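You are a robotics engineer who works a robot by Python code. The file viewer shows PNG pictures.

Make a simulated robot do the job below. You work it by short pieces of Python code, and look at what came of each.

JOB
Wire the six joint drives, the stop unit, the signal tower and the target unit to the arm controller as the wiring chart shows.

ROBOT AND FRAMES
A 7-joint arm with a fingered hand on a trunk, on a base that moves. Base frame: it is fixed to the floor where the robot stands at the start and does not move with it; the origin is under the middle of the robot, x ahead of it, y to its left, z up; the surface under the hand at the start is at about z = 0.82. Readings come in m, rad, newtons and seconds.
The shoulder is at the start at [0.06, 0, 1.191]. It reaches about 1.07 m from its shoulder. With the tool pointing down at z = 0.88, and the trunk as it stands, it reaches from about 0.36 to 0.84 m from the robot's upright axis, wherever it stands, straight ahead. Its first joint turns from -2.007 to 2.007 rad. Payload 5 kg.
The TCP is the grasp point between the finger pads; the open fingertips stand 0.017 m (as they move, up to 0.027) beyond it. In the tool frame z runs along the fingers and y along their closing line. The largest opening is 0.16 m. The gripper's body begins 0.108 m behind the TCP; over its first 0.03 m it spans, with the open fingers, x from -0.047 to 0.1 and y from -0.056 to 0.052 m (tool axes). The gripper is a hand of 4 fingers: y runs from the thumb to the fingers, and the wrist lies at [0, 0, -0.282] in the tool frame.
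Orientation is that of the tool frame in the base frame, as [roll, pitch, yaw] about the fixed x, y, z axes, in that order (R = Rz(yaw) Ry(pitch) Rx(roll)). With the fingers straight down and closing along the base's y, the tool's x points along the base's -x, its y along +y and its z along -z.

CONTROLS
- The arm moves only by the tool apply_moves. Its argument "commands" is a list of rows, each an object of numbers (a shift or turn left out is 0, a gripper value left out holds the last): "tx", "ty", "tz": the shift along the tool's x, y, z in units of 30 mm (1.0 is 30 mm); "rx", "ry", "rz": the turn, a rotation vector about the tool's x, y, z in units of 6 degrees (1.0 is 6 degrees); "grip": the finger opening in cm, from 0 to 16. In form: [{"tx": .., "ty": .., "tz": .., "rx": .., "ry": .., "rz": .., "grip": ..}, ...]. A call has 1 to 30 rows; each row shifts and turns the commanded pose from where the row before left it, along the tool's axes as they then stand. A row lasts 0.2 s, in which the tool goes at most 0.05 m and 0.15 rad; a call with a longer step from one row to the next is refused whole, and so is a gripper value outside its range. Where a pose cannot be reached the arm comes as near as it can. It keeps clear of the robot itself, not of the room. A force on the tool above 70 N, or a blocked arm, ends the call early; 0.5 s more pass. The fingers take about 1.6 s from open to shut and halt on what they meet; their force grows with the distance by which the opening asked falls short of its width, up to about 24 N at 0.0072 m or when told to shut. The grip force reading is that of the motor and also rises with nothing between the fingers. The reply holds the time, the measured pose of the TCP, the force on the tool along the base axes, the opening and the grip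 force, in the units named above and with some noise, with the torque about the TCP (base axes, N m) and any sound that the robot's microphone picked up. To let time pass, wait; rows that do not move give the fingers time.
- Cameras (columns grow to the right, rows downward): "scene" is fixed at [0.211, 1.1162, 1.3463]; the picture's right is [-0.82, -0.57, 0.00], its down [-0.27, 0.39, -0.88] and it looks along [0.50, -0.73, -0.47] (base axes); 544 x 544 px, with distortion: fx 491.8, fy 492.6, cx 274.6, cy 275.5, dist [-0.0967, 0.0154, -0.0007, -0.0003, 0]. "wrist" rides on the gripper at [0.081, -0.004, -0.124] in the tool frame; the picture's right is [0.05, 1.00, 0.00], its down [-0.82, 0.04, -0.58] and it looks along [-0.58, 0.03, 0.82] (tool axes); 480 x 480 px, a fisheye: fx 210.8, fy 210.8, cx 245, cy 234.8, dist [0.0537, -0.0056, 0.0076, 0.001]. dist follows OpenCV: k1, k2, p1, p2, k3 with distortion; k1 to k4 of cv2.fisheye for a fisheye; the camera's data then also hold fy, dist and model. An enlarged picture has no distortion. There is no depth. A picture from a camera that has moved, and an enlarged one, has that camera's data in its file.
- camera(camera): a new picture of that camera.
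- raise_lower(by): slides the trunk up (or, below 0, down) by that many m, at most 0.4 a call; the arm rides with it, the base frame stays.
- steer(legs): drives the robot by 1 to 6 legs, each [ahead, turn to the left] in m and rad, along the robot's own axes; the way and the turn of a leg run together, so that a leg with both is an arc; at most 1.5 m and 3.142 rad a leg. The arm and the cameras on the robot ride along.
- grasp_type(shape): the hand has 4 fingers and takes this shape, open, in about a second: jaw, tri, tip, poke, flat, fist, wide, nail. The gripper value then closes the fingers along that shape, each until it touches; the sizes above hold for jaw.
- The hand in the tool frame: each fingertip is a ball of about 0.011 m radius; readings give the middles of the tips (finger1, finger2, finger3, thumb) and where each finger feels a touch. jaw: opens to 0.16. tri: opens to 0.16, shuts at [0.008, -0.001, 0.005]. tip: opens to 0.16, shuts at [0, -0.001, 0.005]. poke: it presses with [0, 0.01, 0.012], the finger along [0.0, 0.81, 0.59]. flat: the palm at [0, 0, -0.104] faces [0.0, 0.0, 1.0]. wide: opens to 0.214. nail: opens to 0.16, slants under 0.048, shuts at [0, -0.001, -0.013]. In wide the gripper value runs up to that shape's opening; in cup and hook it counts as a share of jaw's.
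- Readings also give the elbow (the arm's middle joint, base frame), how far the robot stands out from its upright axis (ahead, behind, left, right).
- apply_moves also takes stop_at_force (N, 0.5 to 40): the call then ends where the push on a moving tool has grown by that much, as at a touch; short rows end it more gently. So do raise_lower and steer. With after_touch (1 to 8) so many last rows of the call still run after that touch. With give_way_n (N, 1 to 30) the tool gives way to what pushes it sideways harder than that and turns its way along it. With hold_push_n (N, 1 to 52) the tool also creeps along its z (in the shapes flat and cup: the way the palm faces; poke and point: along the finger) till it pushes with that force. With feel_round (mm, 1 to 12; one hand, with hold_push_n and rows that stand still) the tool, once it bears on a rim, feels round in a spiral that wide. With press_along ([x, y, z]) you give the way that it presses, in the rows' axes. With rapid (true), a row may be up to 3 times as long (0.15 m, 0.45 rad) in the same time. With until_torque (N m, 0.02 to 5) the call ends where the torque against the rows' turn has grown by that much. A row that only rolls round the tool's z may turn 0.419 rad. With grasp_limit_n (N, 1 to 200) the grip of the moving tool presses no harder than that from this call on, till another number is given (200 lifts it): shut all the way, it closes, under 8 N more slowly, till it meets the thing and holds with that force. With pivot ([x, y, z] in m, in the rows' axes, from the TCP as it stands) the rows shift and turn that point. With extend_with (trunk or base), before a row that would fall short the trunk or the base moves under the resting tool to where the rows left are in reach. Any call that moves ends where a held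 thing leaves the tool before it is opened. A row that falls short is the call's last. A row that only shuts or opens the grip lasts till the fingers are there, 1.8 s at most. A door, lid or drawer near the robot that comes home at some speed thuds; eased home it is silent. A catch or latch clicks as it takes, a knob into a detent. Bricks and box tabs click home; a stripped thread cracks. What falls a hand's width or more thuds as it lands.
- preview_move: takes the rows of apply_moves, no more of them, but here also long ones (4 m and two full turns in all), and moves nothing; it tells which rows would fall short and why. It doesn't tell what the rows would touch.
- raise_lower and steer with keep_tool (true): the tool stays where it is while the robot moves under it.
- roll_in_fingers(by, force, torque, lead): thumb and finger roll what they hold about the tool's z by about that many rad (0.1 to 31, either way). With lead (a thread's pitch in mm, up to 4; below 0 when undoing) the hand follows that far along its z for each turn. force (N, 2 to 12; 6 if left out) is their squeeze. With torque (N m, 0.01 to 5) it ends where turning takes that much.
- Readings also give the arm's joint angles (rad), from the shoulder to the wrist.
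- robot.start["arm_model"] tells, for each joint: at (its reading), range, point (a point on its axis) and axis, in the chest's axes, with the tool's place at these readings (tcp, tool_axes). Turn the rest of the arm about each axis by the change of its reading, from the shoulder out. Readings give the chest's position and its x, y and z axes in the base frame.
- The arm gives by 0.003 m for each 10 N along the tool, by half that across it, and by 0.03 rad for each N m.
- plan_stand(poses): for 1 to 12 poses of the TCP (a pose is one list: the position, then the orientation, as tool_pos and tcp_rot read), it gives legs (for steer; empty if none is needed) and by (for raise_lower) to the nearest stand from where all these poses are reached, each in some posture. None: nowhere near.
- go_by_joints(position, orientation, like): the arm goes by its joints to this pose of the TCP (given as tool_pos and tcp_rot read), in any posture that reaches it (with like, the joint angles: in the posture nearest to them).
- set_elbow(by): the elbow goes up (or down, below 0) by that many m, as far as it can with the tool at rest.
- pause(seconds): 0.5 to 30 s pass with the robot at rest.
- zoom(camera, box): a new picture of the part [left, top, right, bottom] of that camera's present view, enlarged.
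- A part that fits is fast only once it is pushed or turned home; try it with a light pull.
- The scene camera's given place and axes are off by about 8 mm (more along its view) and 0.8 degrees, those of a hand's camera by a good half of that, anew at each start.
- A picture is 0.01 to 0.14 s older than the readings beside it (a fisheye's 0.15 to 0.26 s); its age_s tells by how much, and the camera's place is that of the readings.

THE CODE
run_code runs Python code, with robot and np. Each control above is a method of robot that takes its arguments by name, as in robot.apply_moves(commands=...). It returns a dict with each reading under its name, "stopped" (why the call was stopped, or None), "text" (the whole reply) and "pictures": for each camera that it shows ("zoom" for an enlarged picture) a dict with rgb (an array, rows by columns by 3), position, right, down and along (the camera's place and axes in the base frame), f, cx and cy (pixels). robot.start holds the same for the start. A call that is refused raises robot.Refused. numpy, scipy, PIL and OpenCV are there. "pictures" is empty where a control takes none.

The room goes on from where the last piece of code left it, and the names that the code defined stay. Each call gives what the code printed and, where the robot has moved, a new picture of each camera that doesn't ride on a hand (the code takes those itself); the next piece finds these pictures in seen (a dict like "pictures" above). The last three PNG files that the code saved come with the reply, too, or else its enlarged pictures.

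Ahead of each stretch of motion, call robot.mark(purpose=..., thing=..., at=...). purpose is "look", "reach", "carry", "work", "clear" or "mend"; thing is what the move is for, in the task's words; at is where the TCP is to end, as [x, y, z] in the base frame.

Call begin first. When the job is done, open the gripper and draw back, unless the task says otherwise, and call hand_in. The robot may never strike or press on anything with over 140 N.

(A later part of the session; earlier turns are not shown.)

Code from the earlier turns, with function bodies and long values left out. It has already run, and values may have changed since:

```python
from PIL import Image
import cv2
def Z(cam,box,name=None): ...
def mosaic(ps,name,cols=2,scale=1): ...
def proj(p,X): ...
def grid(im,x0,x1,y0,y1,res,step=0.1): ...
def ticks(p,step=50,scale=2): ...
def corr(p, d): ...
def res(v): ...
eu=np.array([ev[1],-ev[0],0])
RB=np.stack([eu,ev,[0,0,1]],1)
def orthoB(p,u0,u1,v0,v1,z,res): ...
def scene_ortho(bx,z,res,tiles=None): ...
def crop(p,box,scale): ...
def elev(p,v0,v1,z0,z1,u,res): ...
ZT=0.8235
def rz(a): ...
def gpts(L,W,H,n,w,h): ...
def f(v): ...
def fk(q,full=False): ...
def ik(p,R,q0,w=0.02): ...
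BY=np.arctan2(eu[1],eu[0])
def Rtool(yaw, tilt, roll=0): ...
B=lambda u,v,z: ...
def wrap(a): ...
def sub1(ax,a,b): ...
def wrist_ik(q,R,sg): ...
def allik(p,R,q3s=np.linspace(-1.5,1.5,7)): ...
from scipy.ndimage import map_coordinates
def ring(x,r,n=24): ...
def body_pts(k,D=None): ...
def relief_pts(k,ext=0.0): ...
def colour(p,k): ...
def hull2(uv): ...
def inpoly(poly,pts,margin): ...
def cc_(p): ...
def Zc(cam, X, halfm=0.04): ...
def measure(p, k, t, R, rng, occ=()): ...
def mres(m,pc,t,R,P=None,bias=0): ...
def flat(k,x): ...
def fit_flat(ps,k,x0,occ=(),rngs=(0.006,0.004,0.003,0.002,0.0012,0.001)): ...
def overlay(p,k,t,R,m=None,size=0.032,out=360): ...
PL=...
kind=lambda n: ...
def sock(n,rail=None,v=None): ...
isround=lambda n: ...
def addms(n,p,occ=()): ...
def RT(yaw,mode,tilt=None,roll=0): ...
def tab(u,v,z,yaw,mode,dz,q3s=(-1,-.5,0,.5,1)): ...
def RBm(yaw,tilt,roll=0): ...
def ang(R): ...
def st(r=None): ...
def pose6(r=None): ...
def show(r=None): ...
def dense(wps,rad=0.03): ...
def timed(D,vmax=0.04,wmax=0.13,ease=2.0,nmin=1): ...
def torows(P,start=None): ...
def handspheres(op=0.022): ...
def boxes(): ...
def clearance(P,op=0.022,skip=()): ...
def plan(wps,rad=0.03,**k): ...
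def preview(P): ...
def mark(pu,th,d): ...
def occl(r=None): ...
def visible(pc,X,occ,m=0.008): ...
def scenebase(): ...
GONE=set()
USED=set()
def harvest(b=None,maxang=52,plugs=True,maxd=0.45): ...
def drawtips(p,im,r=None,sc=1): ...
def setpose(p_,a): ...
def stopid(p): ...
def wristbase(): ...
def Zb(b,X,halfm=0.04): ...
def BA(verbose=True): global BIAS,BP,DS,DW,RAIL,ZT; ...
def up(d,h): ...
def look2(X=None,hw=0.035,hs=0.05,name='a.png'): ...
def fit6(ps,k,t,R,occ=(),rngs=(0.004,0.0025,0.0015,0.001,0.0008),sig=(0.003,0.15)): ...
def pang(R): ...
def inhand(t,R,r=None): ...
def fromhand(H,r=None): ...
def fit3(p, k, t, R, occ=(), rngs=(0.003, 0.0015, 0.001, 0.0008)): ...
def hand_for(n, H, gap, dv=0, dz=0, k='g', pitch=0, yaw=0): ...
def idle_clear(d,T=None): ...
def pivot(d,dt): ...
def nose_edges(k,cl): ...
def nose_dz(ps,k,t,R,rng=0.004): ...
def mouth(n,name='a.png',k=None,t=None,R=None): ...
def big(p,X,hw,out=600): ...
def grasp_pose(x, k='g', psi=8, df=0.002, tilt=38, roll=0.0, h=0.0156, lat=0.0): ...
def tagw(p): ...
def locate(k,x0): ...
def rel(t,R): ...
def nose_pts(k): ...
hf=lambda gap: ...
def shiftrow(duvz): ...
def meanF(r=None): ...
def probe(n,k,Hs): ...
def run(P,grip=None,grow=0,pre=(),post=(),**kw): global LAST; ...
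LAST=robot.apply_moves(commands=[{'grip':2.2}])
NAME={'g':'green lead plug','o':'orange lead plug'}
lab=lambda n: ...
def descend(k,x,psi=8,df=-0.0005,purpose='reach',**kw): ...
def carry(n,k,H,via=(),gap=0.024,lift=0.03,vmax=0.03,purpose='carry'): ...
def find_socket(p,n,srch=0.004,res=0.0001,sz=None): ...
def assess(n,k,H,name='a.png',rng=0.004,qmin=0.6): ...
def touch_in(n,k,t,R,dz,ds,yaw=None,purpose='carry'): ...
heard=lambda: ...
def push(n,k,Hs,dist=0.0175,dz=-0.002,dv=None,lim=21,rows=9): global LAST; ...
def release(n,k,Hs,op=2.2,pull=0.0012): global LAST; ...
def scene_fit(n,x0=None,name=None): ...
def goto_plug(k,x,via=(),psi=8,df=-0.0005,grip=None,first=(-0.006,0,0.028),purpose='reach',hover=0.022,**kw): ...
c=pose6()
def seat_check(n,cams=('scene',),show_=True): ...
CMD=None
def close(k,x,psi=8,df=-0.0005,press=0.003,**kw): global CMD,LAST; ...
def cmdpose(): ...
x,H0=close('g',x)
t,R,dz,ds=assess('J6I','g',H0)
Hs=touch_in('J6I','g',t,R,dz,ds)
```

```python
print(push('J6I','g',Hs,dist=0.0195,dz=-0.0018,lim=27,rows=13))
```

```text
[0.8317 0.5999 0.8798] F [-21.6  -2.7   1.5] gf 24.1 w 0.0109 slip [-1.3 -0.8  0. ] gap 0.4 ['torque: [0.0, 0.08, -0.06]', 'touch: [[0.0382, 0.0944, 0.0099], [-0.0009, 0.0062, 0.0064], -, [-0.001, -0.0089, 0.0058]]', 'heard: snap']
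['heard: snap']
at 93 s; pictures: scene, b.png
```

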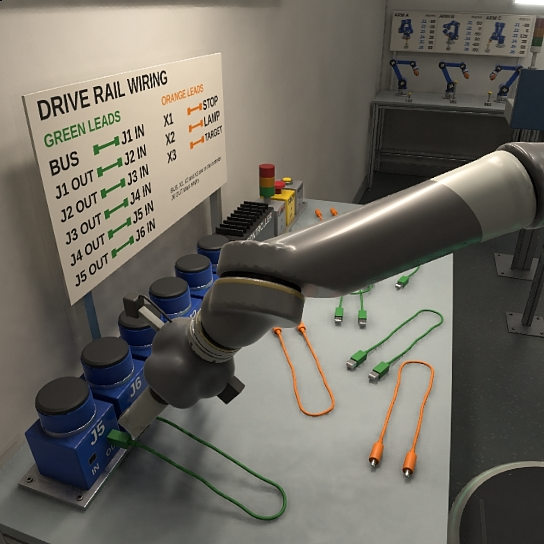

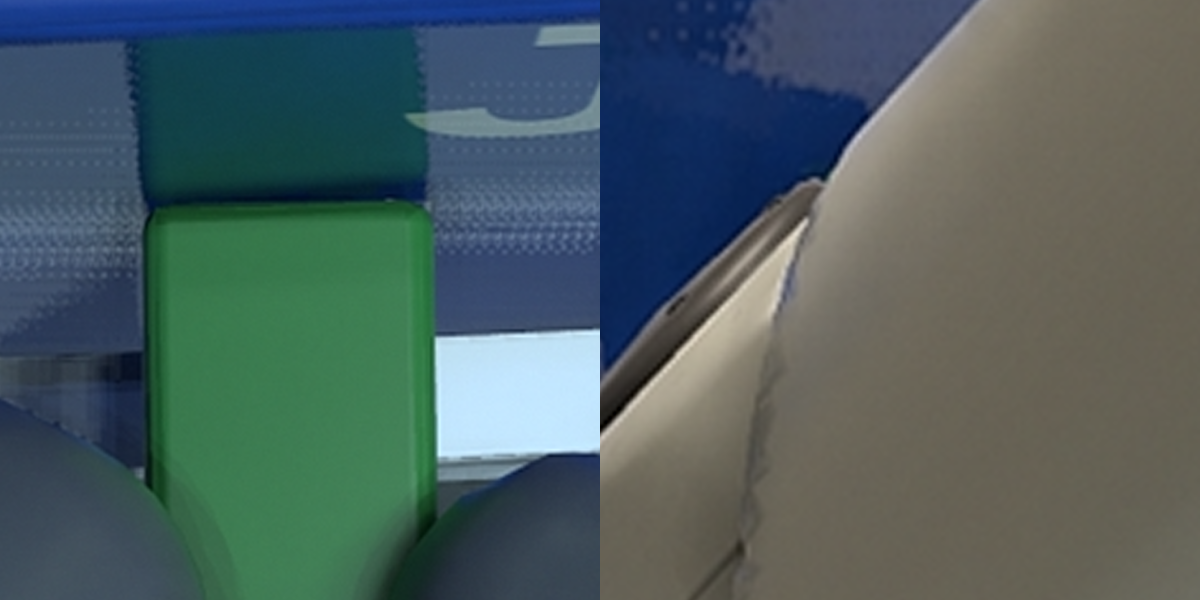

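```python
PL['G2a']=scene_fit('G2a')
release('J6I','g',Hs,pull=0.002)
c=pose6()
x=goto_plug('g',PL['G2a'],via=[c+[-0.06,-0.03,0.035,8,0,0]])
look2();
mosaic([seat_check('J6I'),seat_check('J5O')],'c.png')
```

```text
G2a scene [ 0.5975  0.3592 63.8469] rms 0.26 68 of 108 was [ 0.5975  0.3592 63.8451]
[0.8291 0.5995 0.8773] F [2.2 2.9 0.8] gf 24.5 w 0.0105 slip [-0.5 -0.1  0. ] gap 2.1 ['torque: [0.05, -0.03, 0.09]', 'touch: [-, [-0.0012, 0.0046, 0.0061], -, [-0.0008, -0.01, 0.006]]']
reach rows 13 {}
t 99.8 pose [ 0.5817  0.333   0.8626 55.6526 37.7007  0.0722] F(uvz) [-0.6  0.1 -0.7] w 0.0221 gf 0.1 stop None
  q [0.278, 0.058, 0.159, 2.267, 0.744, 0.81, -0.408] tips [[0.0299, 0.1218, -0.0119], [0.0003, 0.021, 0.0058], [-0.0298, 0.1229, -0.0116], [0.0, -0.0246, 0.0044]]
  torque: [-0.04, 0.04, -0.01] | joints allow a turn about the tool's z of: [3.316, -2.618]
plug [ 0.5974  0.3597 63.9268] rms 0.89 n 95
J6I seat: front [-0.3 -0.2 -0.2] ang [-1.7 -0.4 -6.5] sd 0.34 [102]
J5O seat: front [-0.2 -0.3 -0.1] ang [-0.9 -0.3 -5. ] sd 0.34 [102]
at 100 s; pictures: scene, b.png, a.png, c.png
```

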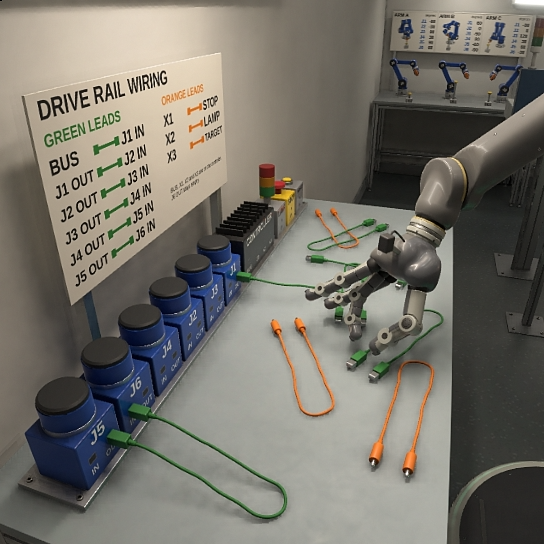

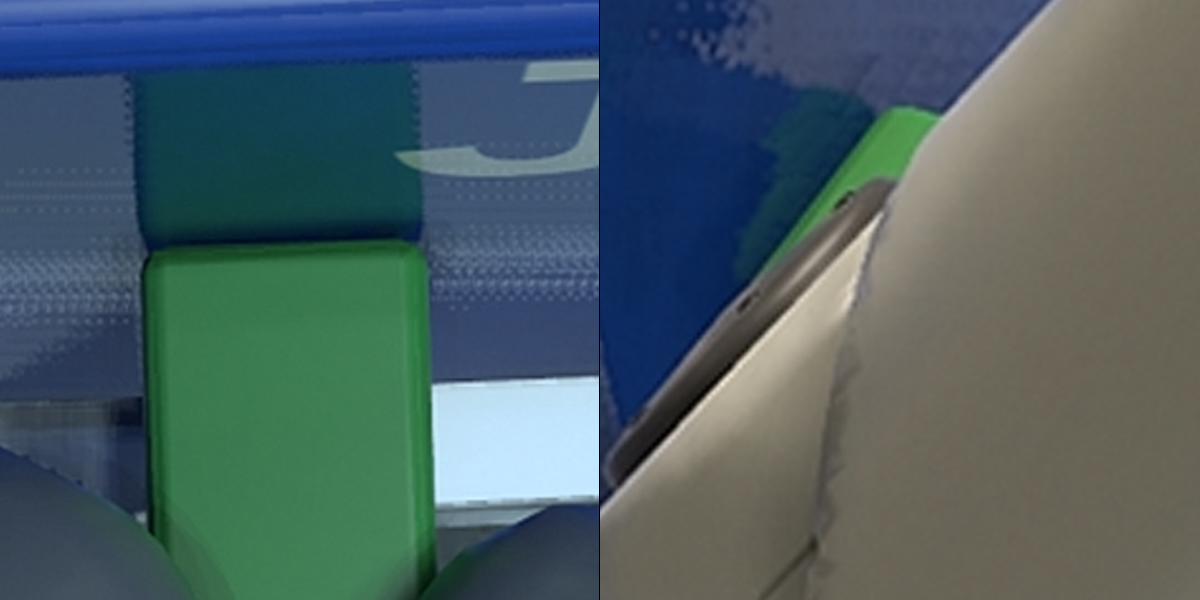

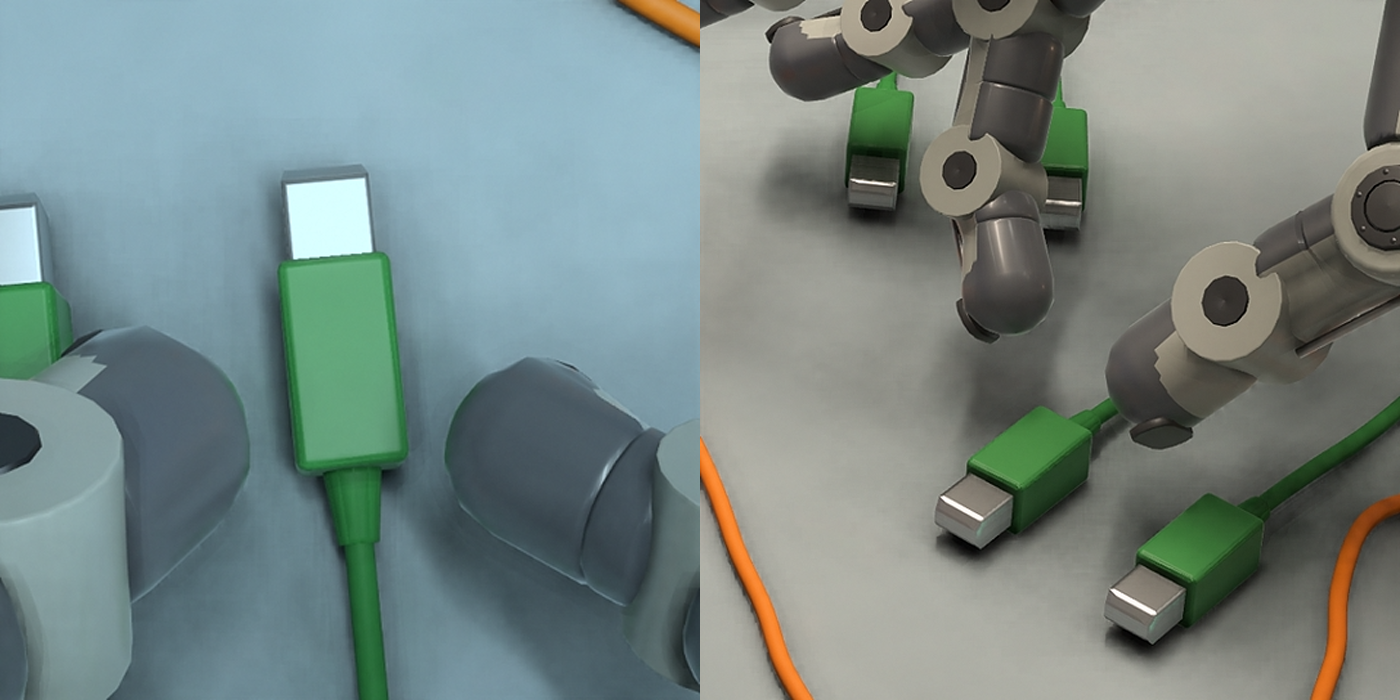

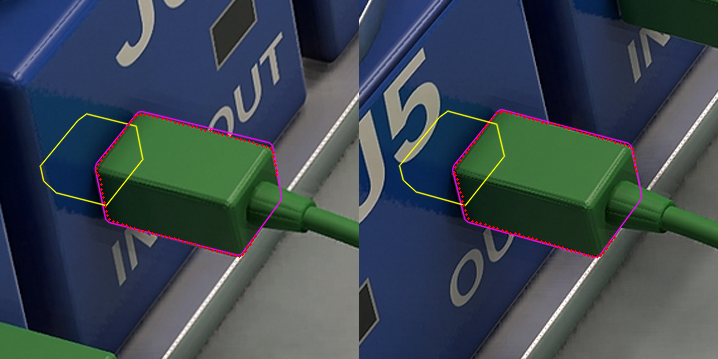

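```python
def release(n,k,Hs,op=2.2,pull=0.002):
    global LAST
    F=meanF();b=F*np.array([0.00042,0.0,0.0002]);b[0]-=pull
    mark('work',NAME[k]+', light pull',pose6())
    LAST=robot.apply_moves(commands=[shiftrow(b/2),shiftrow(b/2)]);probe(n,k,Hs);mouth(n,'b.png')
    mark('clear',NAME[k],up(pose6(),0.028));LAST=robot.apply_moves(commands=[{'grip':op}]);USED.add(n)
g=descend('g',x,psi=7,lat=-0.0012)
look2(name='b.png')
x,H0=close('g',x,psi=7,lat=-0.0012);GONE.add('G2a')
carry('J4O','g',H0)
t,R,dz,ds=assess('J4O','g',H0)
```

```text
down: dz 0.3 True ['touch: [-, -, -, [-0.008, -0.0257, 0.0188]]']
plug [ 0.5989  0.358  63.8924] rms 0.90 n 95
  finger [-26.2 -22.3   7.9] thumb [-21.7  23.1   8.7] psi 7.0
  xy error [-0.8 -1.3]
plug [ 0.5985  0.3574 60.8243] rms 1.26 n 57
  finger [-26.  -13.6  10.2] thumb [-24.2  17.3  12.1] psi 3.9
  w 0.0091 gf 24.1 F [-0.6  0.9  9.1]
carry rows 16 {}
t 107.8 pose [ 0.8042  0.4714  0.8814 -3.6632 37.9308 -0.3883] F(uvz) [-0.1 -0.7 -0.3] w 0.0084 gf 10.2 stop None
  q [-0.759, 0.545, -0.457, 1.578, -0.342, 0.572, 2.105] tips [[0.03, 0.0949, 0.0046], [-0.0008, 0.0127, 0.0056], [-0.0294, 0.0926, 0.0053], [0.0005, -0.0193, 0.0045]]
  torque: [0.0, 0.0, 0.0] | touch: [-, [-0.0016, 0.0054, 0.0061], -, [-0.0025, -0.01, 0.0084]] | joints allow a turn about the tool's z of: [2.094, -5.585]
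front [-25.8  -0.2   0.5] ang [ 2.2 -0.  -0. ] n 60 | socket [ 0.96 -0.1  -1.2 ] | scene dz -0.1 [ 4. 22.  1.] [-4.  -0.1 -3.6]
  finger [-27.  -13.3  10.6] thumb [-23.3  18.5  12.1] psi 5.9
at 109 s; pictures: scene, b.png, a.png
```

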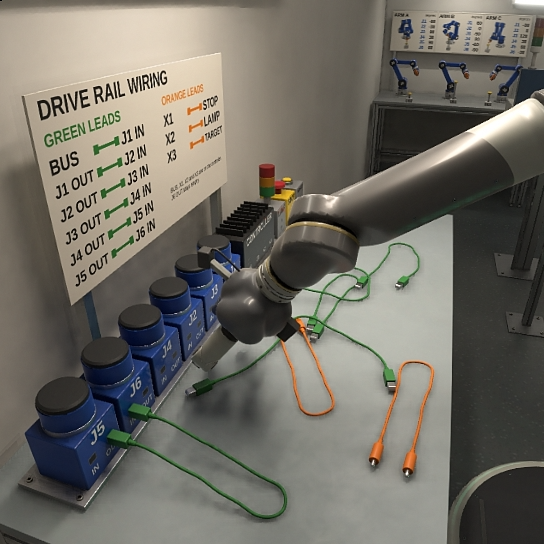

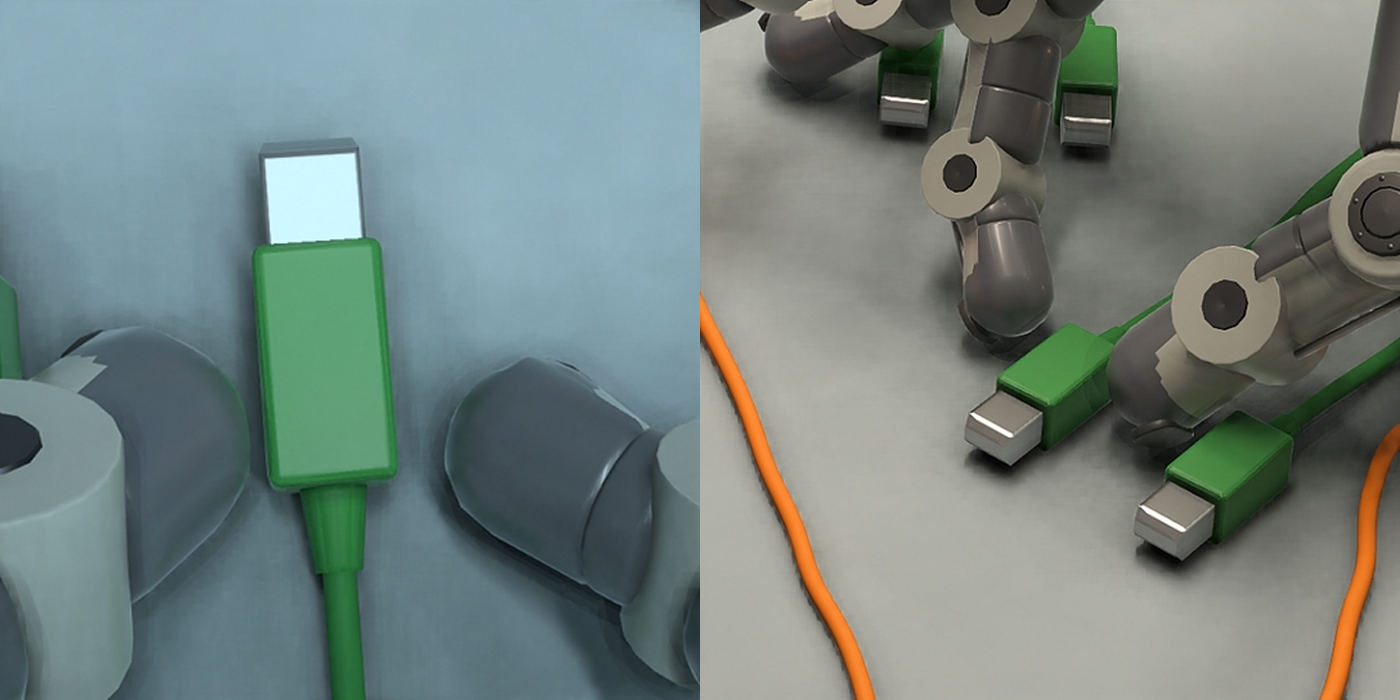

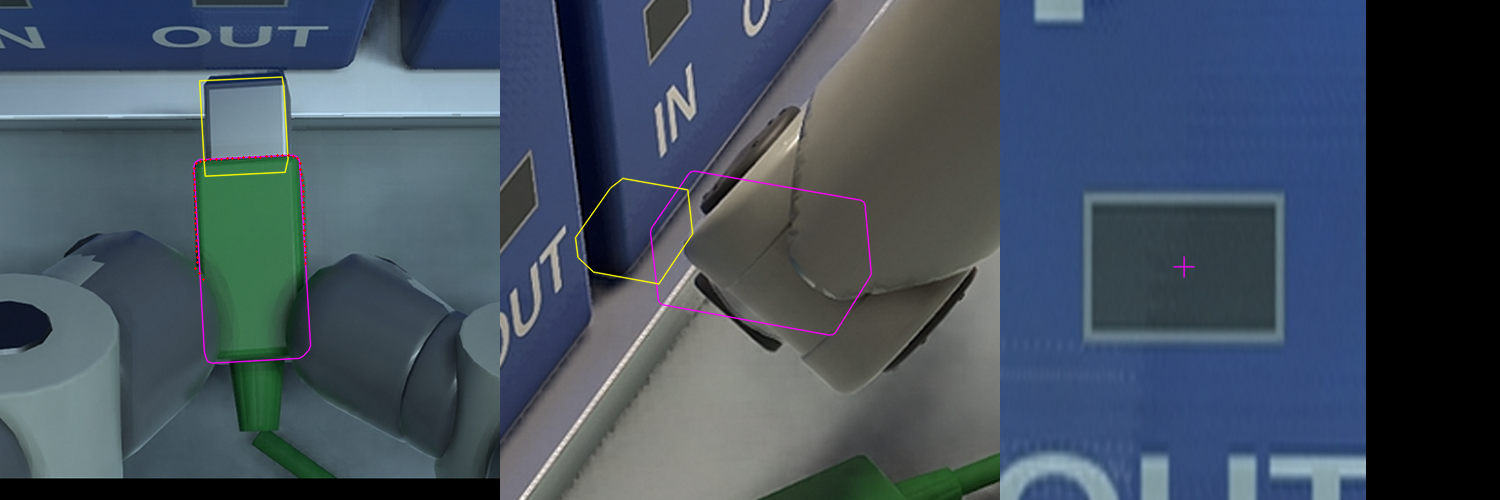

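```python
print(LAST['text'])
Z('scene',[170,260,430,460],'b.png')
Image.fromarray(wristbase()['rgb']).resize((900,900)).save('a.png')
bx=(0.42,0.9,-0.35,0.75)
Image.fromarray(grid(scene_ortho(bx,ZT+0.006,0.0008),*bx,0.0008)).save('o1.png')
```

```text
clock: 107.8
tool_pos: [0.6354, 0.6821, 0.8814]
tcp_rot: [3.133, -0.662, 0.232]
contact_force: [0.1, -0.7, -0.3]
torque: [0.0, 0.0, 0.0]
gripper_width: 0.0084
grip_force: 10.2
shape: tip
fingertips: [[0.03, 0.0949, 0.0046], [-0.0008, 0.0127, 0.0056], [-0.0294, 0.0926, 0.0053], [0.0005, -0.0193, 0.0045]]
touch: [-, [-0.0016, 0.0054, 0.0061], -, [-0.0025, -0.01, 0.0084]]
joint angles: [-0.759, 0.545, -0.457, 1.578, -0.342, 0.572, 2.105]
elbow: [0.1649, 0.4403, 1.2521]
joints allow a turn about the tool's z of: [2.094, -5.585]
trunk travel left (down, up): [-0.551, 0.439]
robot x, y, heading: [-0.0148, 0.224, 0.336]
stands out: [0.798, 0.302, 0.345, 0.345]
chest position: [-0.014, 0.2218, 0.941]
chest axes: [[0.9448, 0.3278, -0.0001], [-0.3278, 0.9448, -0.0002], [0.0, 0.0002, 1.0]]
at 109 s; pictures: b.png, a.png, o1.png
```

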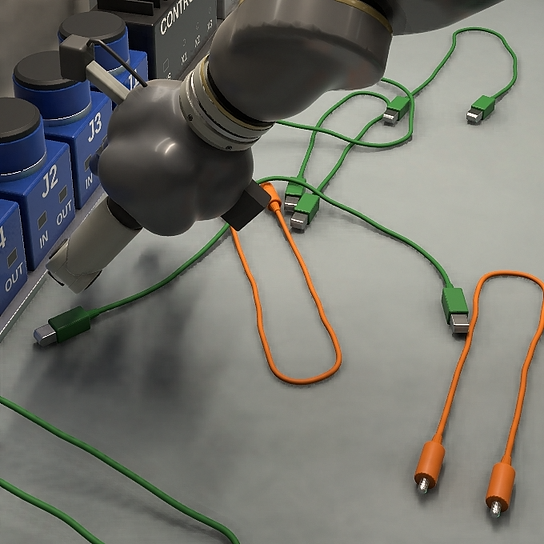

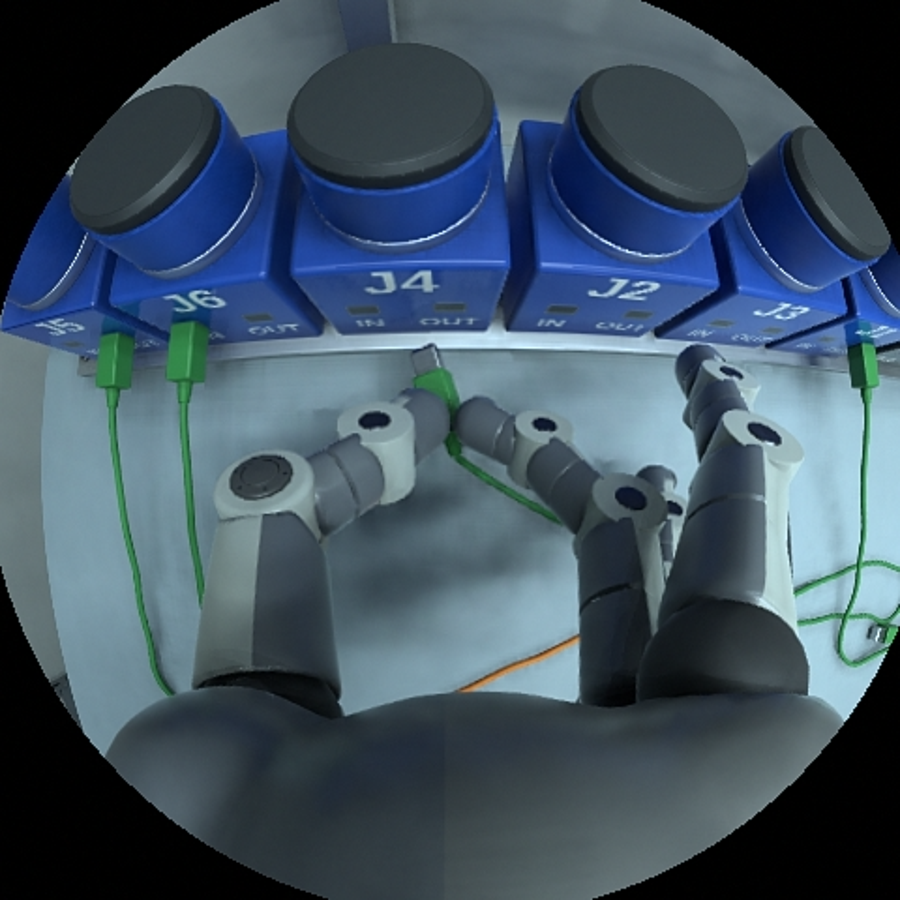

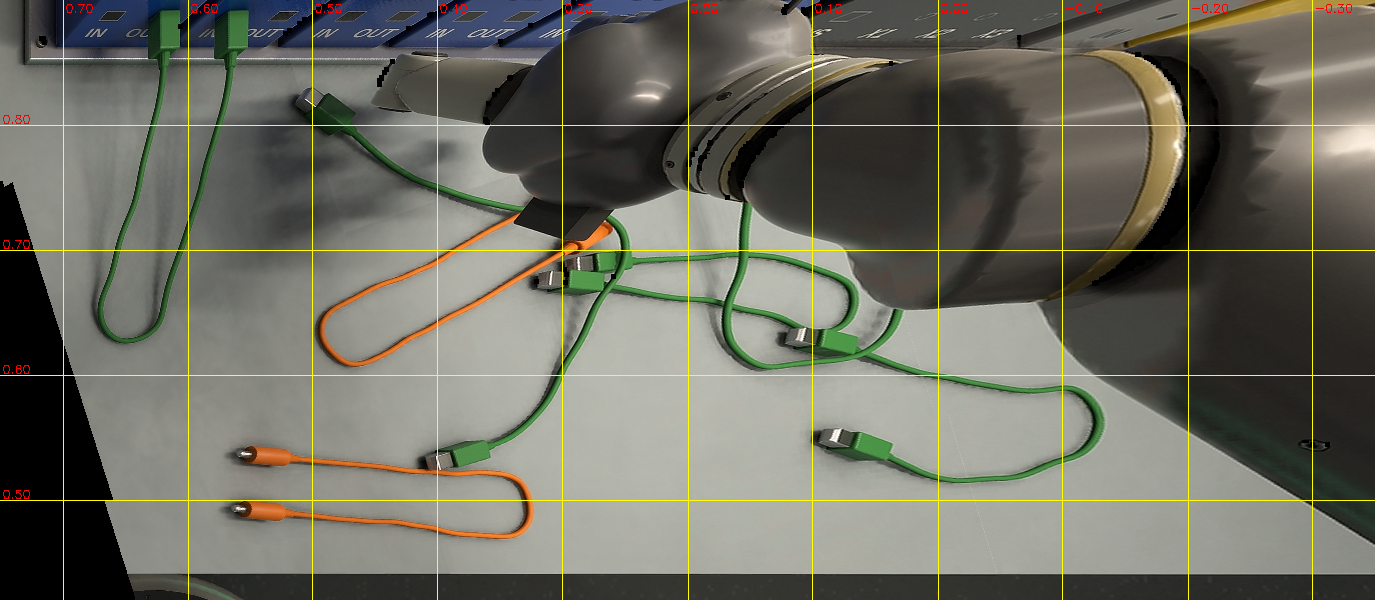

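```python
LAST=robot.pause(seconds=0.5);show()
PL['G2a2']=np.array([0.815,0.497,25.]);PL['G2a2']=scene_fit('G2a2',name='a.png')
for psi in(5,8,11,13):
    g=grasp_pose(PL['G2a2'],psi=psi,df=-0.002,tilt=36,roll=1.0)
    print(psi,g,[idle_clear(g,np.array(Tt))[0].round(4) for Tt in([[0.03,0.123,-0.0125]],[[0.03,0.093,0.005]])])
```

```text
t 109.3 pose [ 0.8043  0.4714  0.8814 -3.6632 37.9308 -0.3883] F(uvz) [-0.5  0.4  0.3] w 0.0 gf 1.5 stop None
  q [-0.759, 0.545, -0.459, 1.578, -0.342, 0.571, 2.105] tips [[0.0297, 0.1247, -0.0144], [-0.0003, 0.0079, 0.0062], [-0.0302, 0.1235, -0.014], [0.0002, -0.0132, 0.0038]]
  mean force: [0.16, -0.17, 0.34] | torque: [-0.04, -0.01, -0.03]
G2a2 scene [ 0.8162  0.4992 53.6977] rms 0.70 80 of 116 was [ 0.815  0.497 25.   ]
5 [ 0.7996  0.4769  0.8381 48.6977 36.      1.    ] [np.float64(-0.0558), np.float64(-0.0399)]
8 [ 0.7999  0.4776  0.8381 45.6977 36.      1.    ] [np.float64(-0.0524), np.float64(-0.038)]
11 [ 0.8003  0.4784  0.8381 42.6977 36.      1.    ] [np.float64(-0.0487), np.float64(-0.0358)]
13 [ 0.8005  0.4788  0.8381 40.6977 36.      1.    ] [np.float64(-0.0462), np.float64(-0.0342)]
at 109 s; pictures: scene, a.png
```

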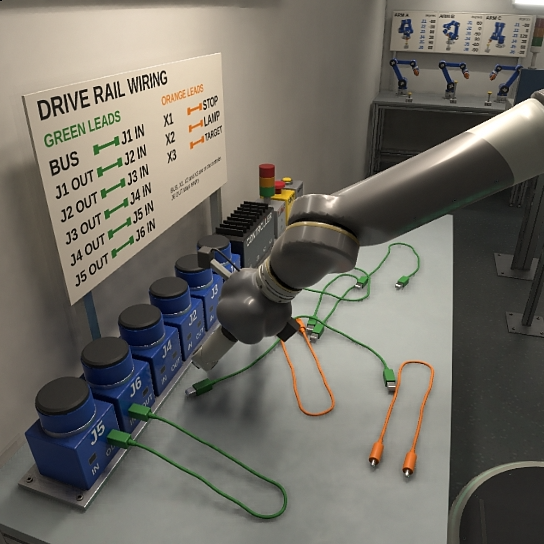

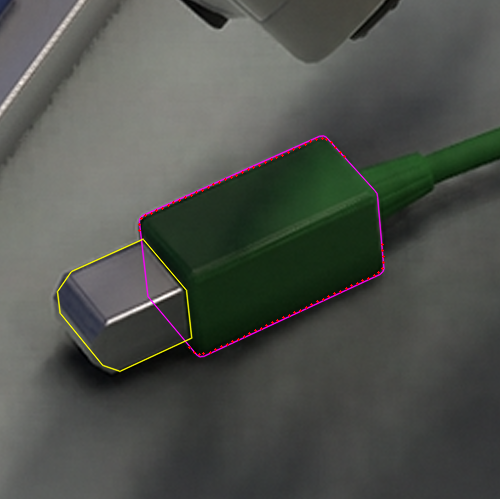

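```python
def finger_at(uv,yaw,op,tilt=38,h=0.0165,which=1):
    Rh=RB.T@RBm(yaw,tilt,0);T=np.array([0,0.0105+op/2,0.0059]) if which==1 else np.array([0,-0.0132-op/2,0.0044])
    p=np.r_[uv,0]-Rh@T;p[2]=ZT+h-(Rh@np.array([0,-0.0132-op/2,0.0044]))[2];return np.r_[p,yaw,tilt,0]
u,v,a=PL['G2a2'];a=np.radians(a);ex=np.array([np.cos(a),np.sin(a)]);ey=np.array([-ex[1],ex[0]])
f0=np.array([u,v])-0.025*ex-0.0215*ey;OP=0.036
A0=finger_at(f0,4,OP,h=0.0172);f1=f0+0.010*ey;f2=f1+0.008*np.array([-0.55,0.83])
A1=finger_at(f1,7,OP,h=0.0172);A2=finger_at(f2,10,OP,h=0.0172)
c=pose6();P=np.r_[plan([up(A0,0.022),A0],vmax=0.01,rad=0.008)]
P2=timed(dense([A0,A1,A2],0.004),vmax=0.004,ease=1)
print(A0,clearance(np.r_[P,P2],OP),len(P),len(P2))
mark('mend','green lead plug',A2)
run(np.r_[P,P2],grip=OP*100,stop_at_force=4.0);show()
PL['G2a2']=scene_fit('G2a2',[0.815,0.499,25]);x,p=locate('g',PL['G2a2']);look2(hw=0.045);
```

```text
[ 0.8131  0.4945  0.8401  4.     38.      0.    ] {'table': 0.003, 'plate': 0.0198, 'drives': 0.0115, 'cyl': 0.0165} 8 6
t 113.8 pose [ 0.7963  0.5082  0.8391  9.5185 38.1019 -0.162 ] F(uvz) [-0.2 -0.9  0. ] w 0.0349 gf 0.1 stop None
  q [-0.632, 0.55, -0.276, 1.644, -0.255, 0.384, 1.922] tips [[0.031, 0.1241, -0.0152], [0.0013, 0.0289, 0.006], [-0.0304, 0.1242, -0.0149], [0.0001, -0.0308, 0.0043]]
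  torque: [0.0, -0.02, -0.02] | joints allow a turn about the tool's z of: [2.269, -5.411]
G2a2 scene [ 0.8076  0.5113 56.7734] rms 0.44 25 of 115 was [ 0.8162  0.4992 53.6977]
plug [ 0.8026  0.5073 56.936 ] rms 1.27 n 74
at 114 s; pictures: scene, a.png
```

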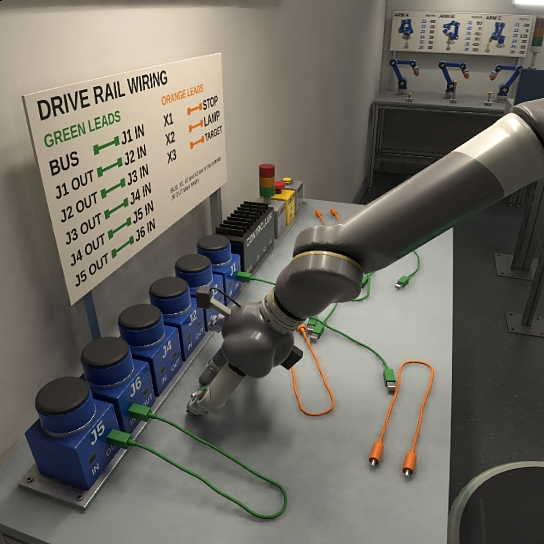

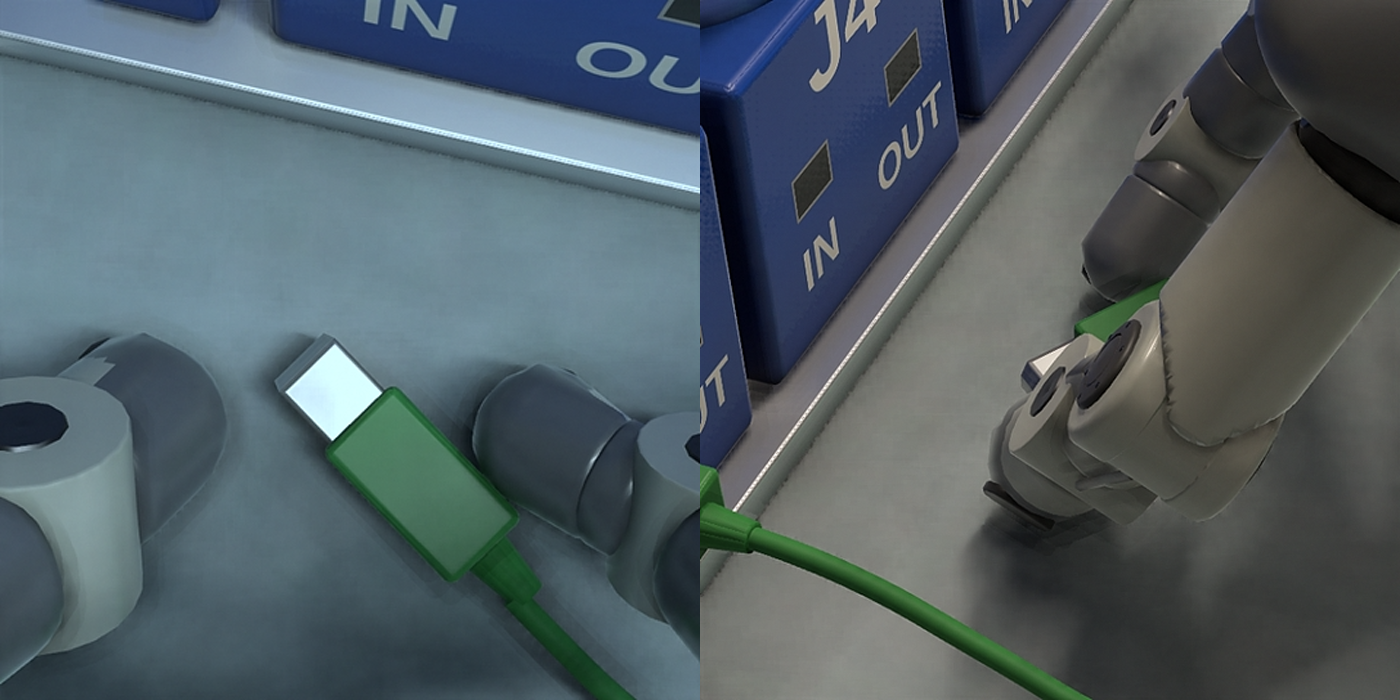

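```python
u,v,a=x;a=np.radians(a);ex=np.array([np.cos(a),np.sin(a)]);ey=np.array([-ex[1],ex[0]])
c=pose6();fc=(c[:3]+RB.T@RBm(*c[3:])@np.array([0,0.0105+OP/2,0.0059]))[:2];print(fc,(fc-x[:2])@ex,(fc-x[:2])@ey)
W_=[]
for s in np.linspace(0,1,9)[1:]:
    d=finger_at(fc+ey*0.062*s-ex*0.004*s,9.5+(50-9.5)*s**1.3,OP);d[2]=c[2]+0.0005;W_.append(d)
P=plan(W_,vmax=0.006,rad=0.003,ease=1);print(len(P),clearance(P,OP),[idle_clear(d,np.array([[0.03,0.124,-0.014]]))[0].round(3) for d in P])
mark('mend','green lead plug',P[-1]);run(P,stop_at_force=5.0);show()
x0=np.r_[x[:2]+ey*0.061,60];x,p=locate('g',x0);look2(hw=0.045);
```

```text
[0.8046 0.4807] -0.021235588832972236 -0.01622739692575706
14 {'table': 0.0024, 'drives': 0.0161} [np.float64(0.017), np.float64(0.018), np.float64(0.019), np.float64(0.019), np.float64(0.019), np.float64(0.018), np.float64(0.018), np.float64(0.018), np.float64(0.017), np.float64(0.017), np.float64(0.016), np.float64(0.016), np.float64(0.016), np.float64(0.017)]
t 117.4 pose [ 0.7277  0.5257  0.841  50.2453 38.1018  0.1169] F(uvz) [-0.5  0.5 -0.3] w 0.0349 gf 0.0 stop None
  q [0.257, 0.531, 0.689, 1.798, -0.061, 0.391, 0.869] tips [[0.031, 0.1241, -0.0152], [0.0013, 0.0289, 0.006], [-0.0304, 0.1242, -0.0149], [0.0001, -0.0308, 0.0043]]
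  torque: [-0.01, -0.02, 0.01] | joints allow a turn about the tool's z of: [2.967, -4.712]
plug [ 3.9831 24.1716 45.0488] rms 99.00 n 0
at 118 s; pictures: scene, a.png
```

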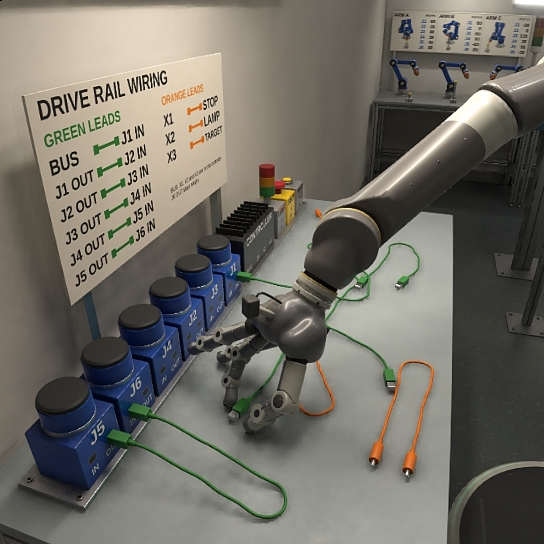

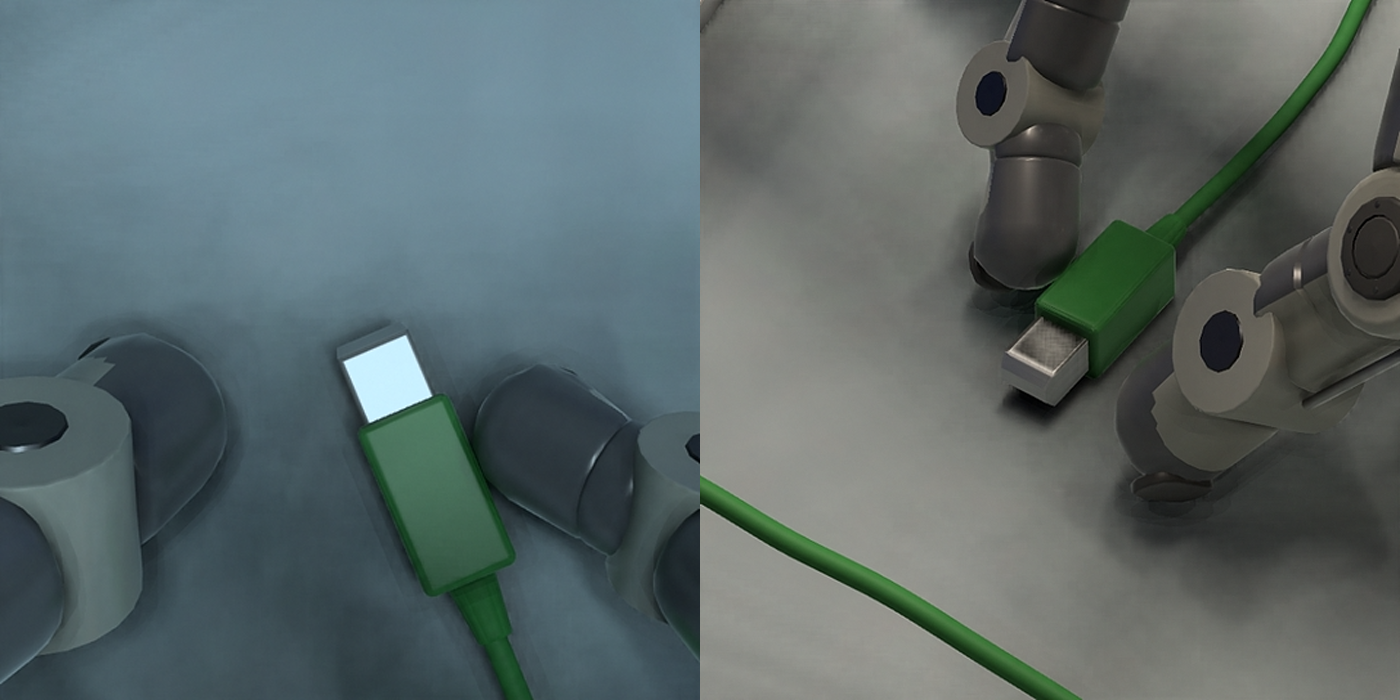

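```python
def search(p,k,x0,rad=0.03,yr=180,step=0.0015,ystep=6):
    pc=cc_(p);C=np.clip(cv2.GaussianBlur(colour(p,k).astype(np.float32),(0,0),1.0)/0.2,0,1)
    pos=np.array([[x,y,z] for x in(-.002,-.008,-.014,-.020,-.025) for y in(-.0052,0,.0052) for z in(-.003,.004)]+[[x,0,0] for x in(-.031,-.035,-.039)]*3)
    neg=np.array([[x,y,0] for x in(.006,.009,.011) for y in(-.003,0,.003)]+[[x,y,0] for x in(-.004,-.014,-.024) for y in(-.015,.015)]+[[-.038,y,0] for y in(-.008,.008)]*2)
    g=np.arange(-rad,rad+1e-9,step);U,V=[a.ravel() for a in np.meshgrid(g+x0[0],g+x0[1])];O=np.c_[U,V,np.full(len(U),ZT+0.007)]@RB.T;best=[]
    for yaw in np.arange(x0[2]-yr,x0[2]+yr+1e-9,ystep):
        R=rz(BY+np.radians(yaw));X=(O[:,None,:]+(np.r_[pos,neg]@R.T)[None]).reshape(-1,3);uv=proj(pc,X)
        c=map_coordinates(C,[uv[:,1],uv[:,0]],order=0,mode='constant').reshape(len(U),-1)
        s=c[:,:len(pos)].mean(1)-0.8*c[:,len(pos):].mean(1);i=np.argmax(s);best.append((s[i],U[i],V[i],yaw))
    best.sort(reverse=True);return np.array(best[0][1:]),best[0][0]
def locate(k,x0,rad=0.0,yr=30):
    b=wristbase();t,R=flat(k,x0);p=Zb(b,t+R@[-.013,0,0],0.035+rad)
    if rad: x0,s=search(p,k,x0,rad,yr);print('search',x0,round(s,2))
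    x,ms,e=fit_flat([p],k,x0,occl());print('plug',x,'rms %.2f n %d'%(e,len(ms[0]['I'])));assert e<3
    return x,p
def scene_fit(n,x0=None,name=None,rad=0.0,yr=60):
    k=kind(n);x0=PL[n] if x0 is None else x0;t,R=flat(k,x0);p=Zb(scenebase(),t+R@[-.013,0,0],0.04+rad)
    if rad: x0,s=search(p,k,x0,rad,yr);print('search',x0,round(s,2))
    x,ms,e=fit_flat([p],k,x0);print(n,'scene',x,'rms %.2f'%e,len(ms[0]['I']),'of',ms[0]['ntot'],'was',np.array(PL.get(n,0)))
    if name: Image.fromarray(overlay(p,k,*flat(k,x),ms[0],out=500)).save(name)
    return x
x,p=locate('g',[0.737,0.525,75],rad=0.02);rel(*flat('g',x))
for psi in(5,8):
    g=grasp_pose(x,psi=psi,df=-0.0035,tilt=36,roll=1.0)
    print(psi,g,[idle_clear(g,np.array(Tt))[0].round(4) for Tt in([[0.03,0.123,-0.0125]],[[0.03,0.093,0.005]])])
Z('scene',[220,270,420,470],'b.png');
```

```text
search [ 0.738   0.5275 75.    ] 0.91
plug [ 0.7393  0.5261 75.7597] rms 1.03 n 73
  finger [-11.4 -17.   10.7] thumb [12.5 37.8 11.4] psi 25.5
5 [ 0.7326  0.5007  0.8381 70.7597 36.      1.    ] [np.float64(-0.0071), np.float64(0.0181)]
8 [ 0.7327  0.5015  0.8381 67.7597 36.      1.    ] [np.float64(-0.0057), np.float64(0.0184)]
at 118 s; pictures: b.png
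```

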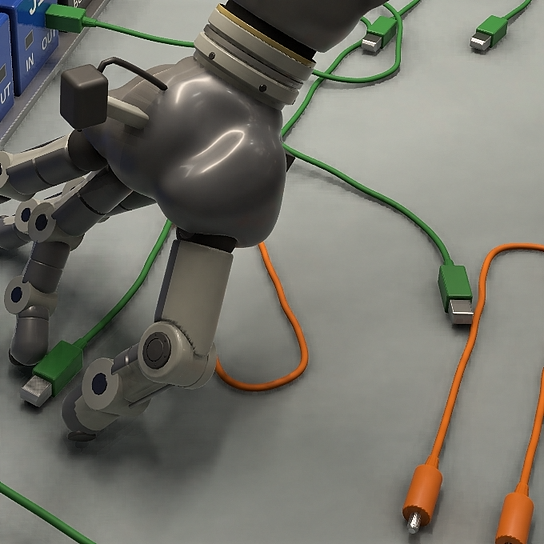

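```python
GK=dict(psi=5,df=-0.0035,tilt=36,roll=1.0)
a=np.radians(x[2]);ey=np.array([-np.sin(a),np.cos(a)]);xs=np.r_[x[:2]+0.0115*ey,x[2]+2]
g1=grasp_pose(xs,lat=0.0045,**GK);g1[2]+=0.003;g2=grasp_pose(xs,**GK);g2[2]+=0.003
P=plan([g1,g2],vmax=0.005,rad=0.001,ease=1);print(len(P),clearance(P,0.022),[idle_clear(d,np.array([[0.03,0.124,-0.014]]))[0].round(3) for d in P])
mark('mend','green lead plug',g2);run(P,grip=2.2,stop_at_force=5.0);show()
x,p=locate('g',xs,rad=0.01);rel(*flat('g',x));g=grasp_pose(x,**GK);print(g-pose6(),idle_clear(g,np.array([[0.03,0.124,-0.014]])))
look2();
```

```text
7 {'table': 0.003, 'plate': 0.0081, 'drives': 0.0009, 'cyl': 0.0059} [np.float64(0.013), np.float64(0.01), np.float64(0.008), np.float64(0.007), np.float64(0.006), np.float64(0.004), np.float64(0.002)]
t 119.5 pose [ 0.7223  0.5036  0.841  72.9572 35.8761  1.1883] F(uvz) [-0.4  0.2  0.7] w 0.023 gf 0.0 stop None
  q [0.463, 0.728, 0.916, 1.625, -0.236, 0.778, 0.375] tips [[0.0296, 0.122, -0.0121], [-0.0003, 0.0208, 0.0056], [-0.0298, 0.1242, -0.0143], [0.0001, -0.0241, 0.0046]]
  torque: [0.0, -0.02, -0.04] | joints allow a turn about the tool's z of: [3.316, -3.84]
search [ 0.7241  0.5234 77.7597] 0.97
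plug [ 0.7253  0.5246 78.4343] rms 0.28 n 93
  finger [-20.1 -22.2   9.5] thumb [-16.1  22.5  11.5] psi 5.5
[-0.0025 -0.0048 -0.0029  0.4771  0.1239 -0.1883] (np.float64(0.0039327964817458365), array([0.8437, 0.4787, 0.8649]))
at 120 s; pictures: scene, a.png
```

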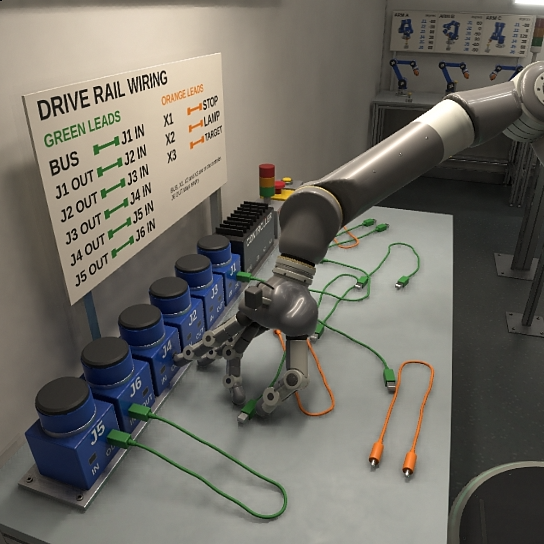

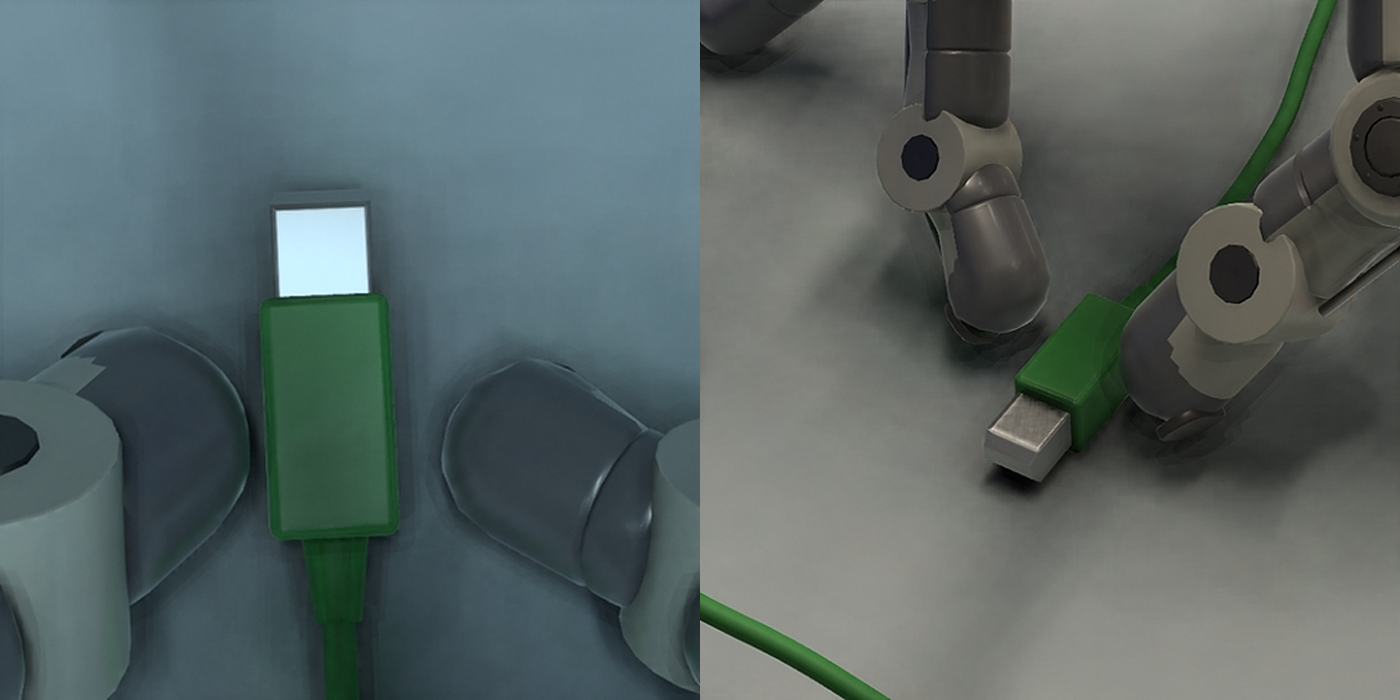

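```python
import re
def touches():
    l=[l for l in LAST['text'].split('\n') if l.startswith('touch')]
    return eval(l[0][7:].replace('-,','None,').replace('-]','None]')) if l else [None]*4
def gripq():
    T=np.array(LAST['fingertips']);tc=touches();R=st()[1];out=[]
    for i in(1,3):
        if tc[i] is None: out.append(np.nan);continue
        d=R@(np.array(tc[i])-T[i]);out.append(np.degrees(np.arcsin(-d[2]/np.linalg.norm(d))))
    print('  normals down: finger %.0f thumb %.0f'%tuple(out),'w',LAST['gripper_width'],'gf',LAST['grip_force']);return out
def settle(k,x,purpose='mend',**kw):
    g=grasp_pose(x,k,**kw);P=np.array([up(g,0.003)]+[up(g,h) for h in np.arange(0.0018,-0.0041,-0.0012)])
    mark(purpose,NAME[k],g);run(P,stop_at_force=3.0);print('down: dz %.1f'%((pose6()[2]-g[2])*1e3),touches())
def lift(k,H,h=0.012,purpose='carry'):
    c=pose6();mark(purpose,NAME[k],up(c,h));run(np.array([up(c,h/3),up(c,h)]));q=gripq()
    t,R=fromhand(H);pw=Zb(wristbase(),t-R[:,0]*0.012,0.03);t2,R2,m=fit3(pw,k,t,R,occl());rel(t2,R2)
    return inhand(t2,R2),pw
settle('g',x,**GK)
x,H0=close('g',x,press=0.002,**GK);gripq();pa=Zb(wristbase(),st()[0],0.03)
H1,pb=lift('g',H0,purpose='mend');ps=Zb(scenebase(),st()[0],0.03)
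mosaic([pa,pb,ps],'a.png',cols=3)
```

```text
down: dz 1.1 [None, [-0.0062, 0.0196, 0.019], None, [-0.0075, -0.0262, 0.0193]]
plug [ 0.7232  0.5245 78.2615] rms 0.30 n 93
  finger [-24.6 -22.1   7.7] thumb [-21.1  21.7   9.9] psi 5.0
  xy error [-1.5 -0.1]
plug [ 0.7246  0.5245 78.0196] rms 0.50 n 61
  finger [-24.4 -13.9   8.5] thumb [-22.5  18.4   9.6] psi 4.6
  w 0.0107 gf 24.3 F [-0.4 -0.4  5.3]
  normals down: finger 6 thumb 25 w 0.0107 gf 24.3
  normals down: finger 7 thumb 13 w 0.0108 gf 10.6
  finger [-22.7 -14.7   7.9] thumb [-22.   18.4   9.6] psi 4.0
at 123 s; pictures: scene, a.png
```

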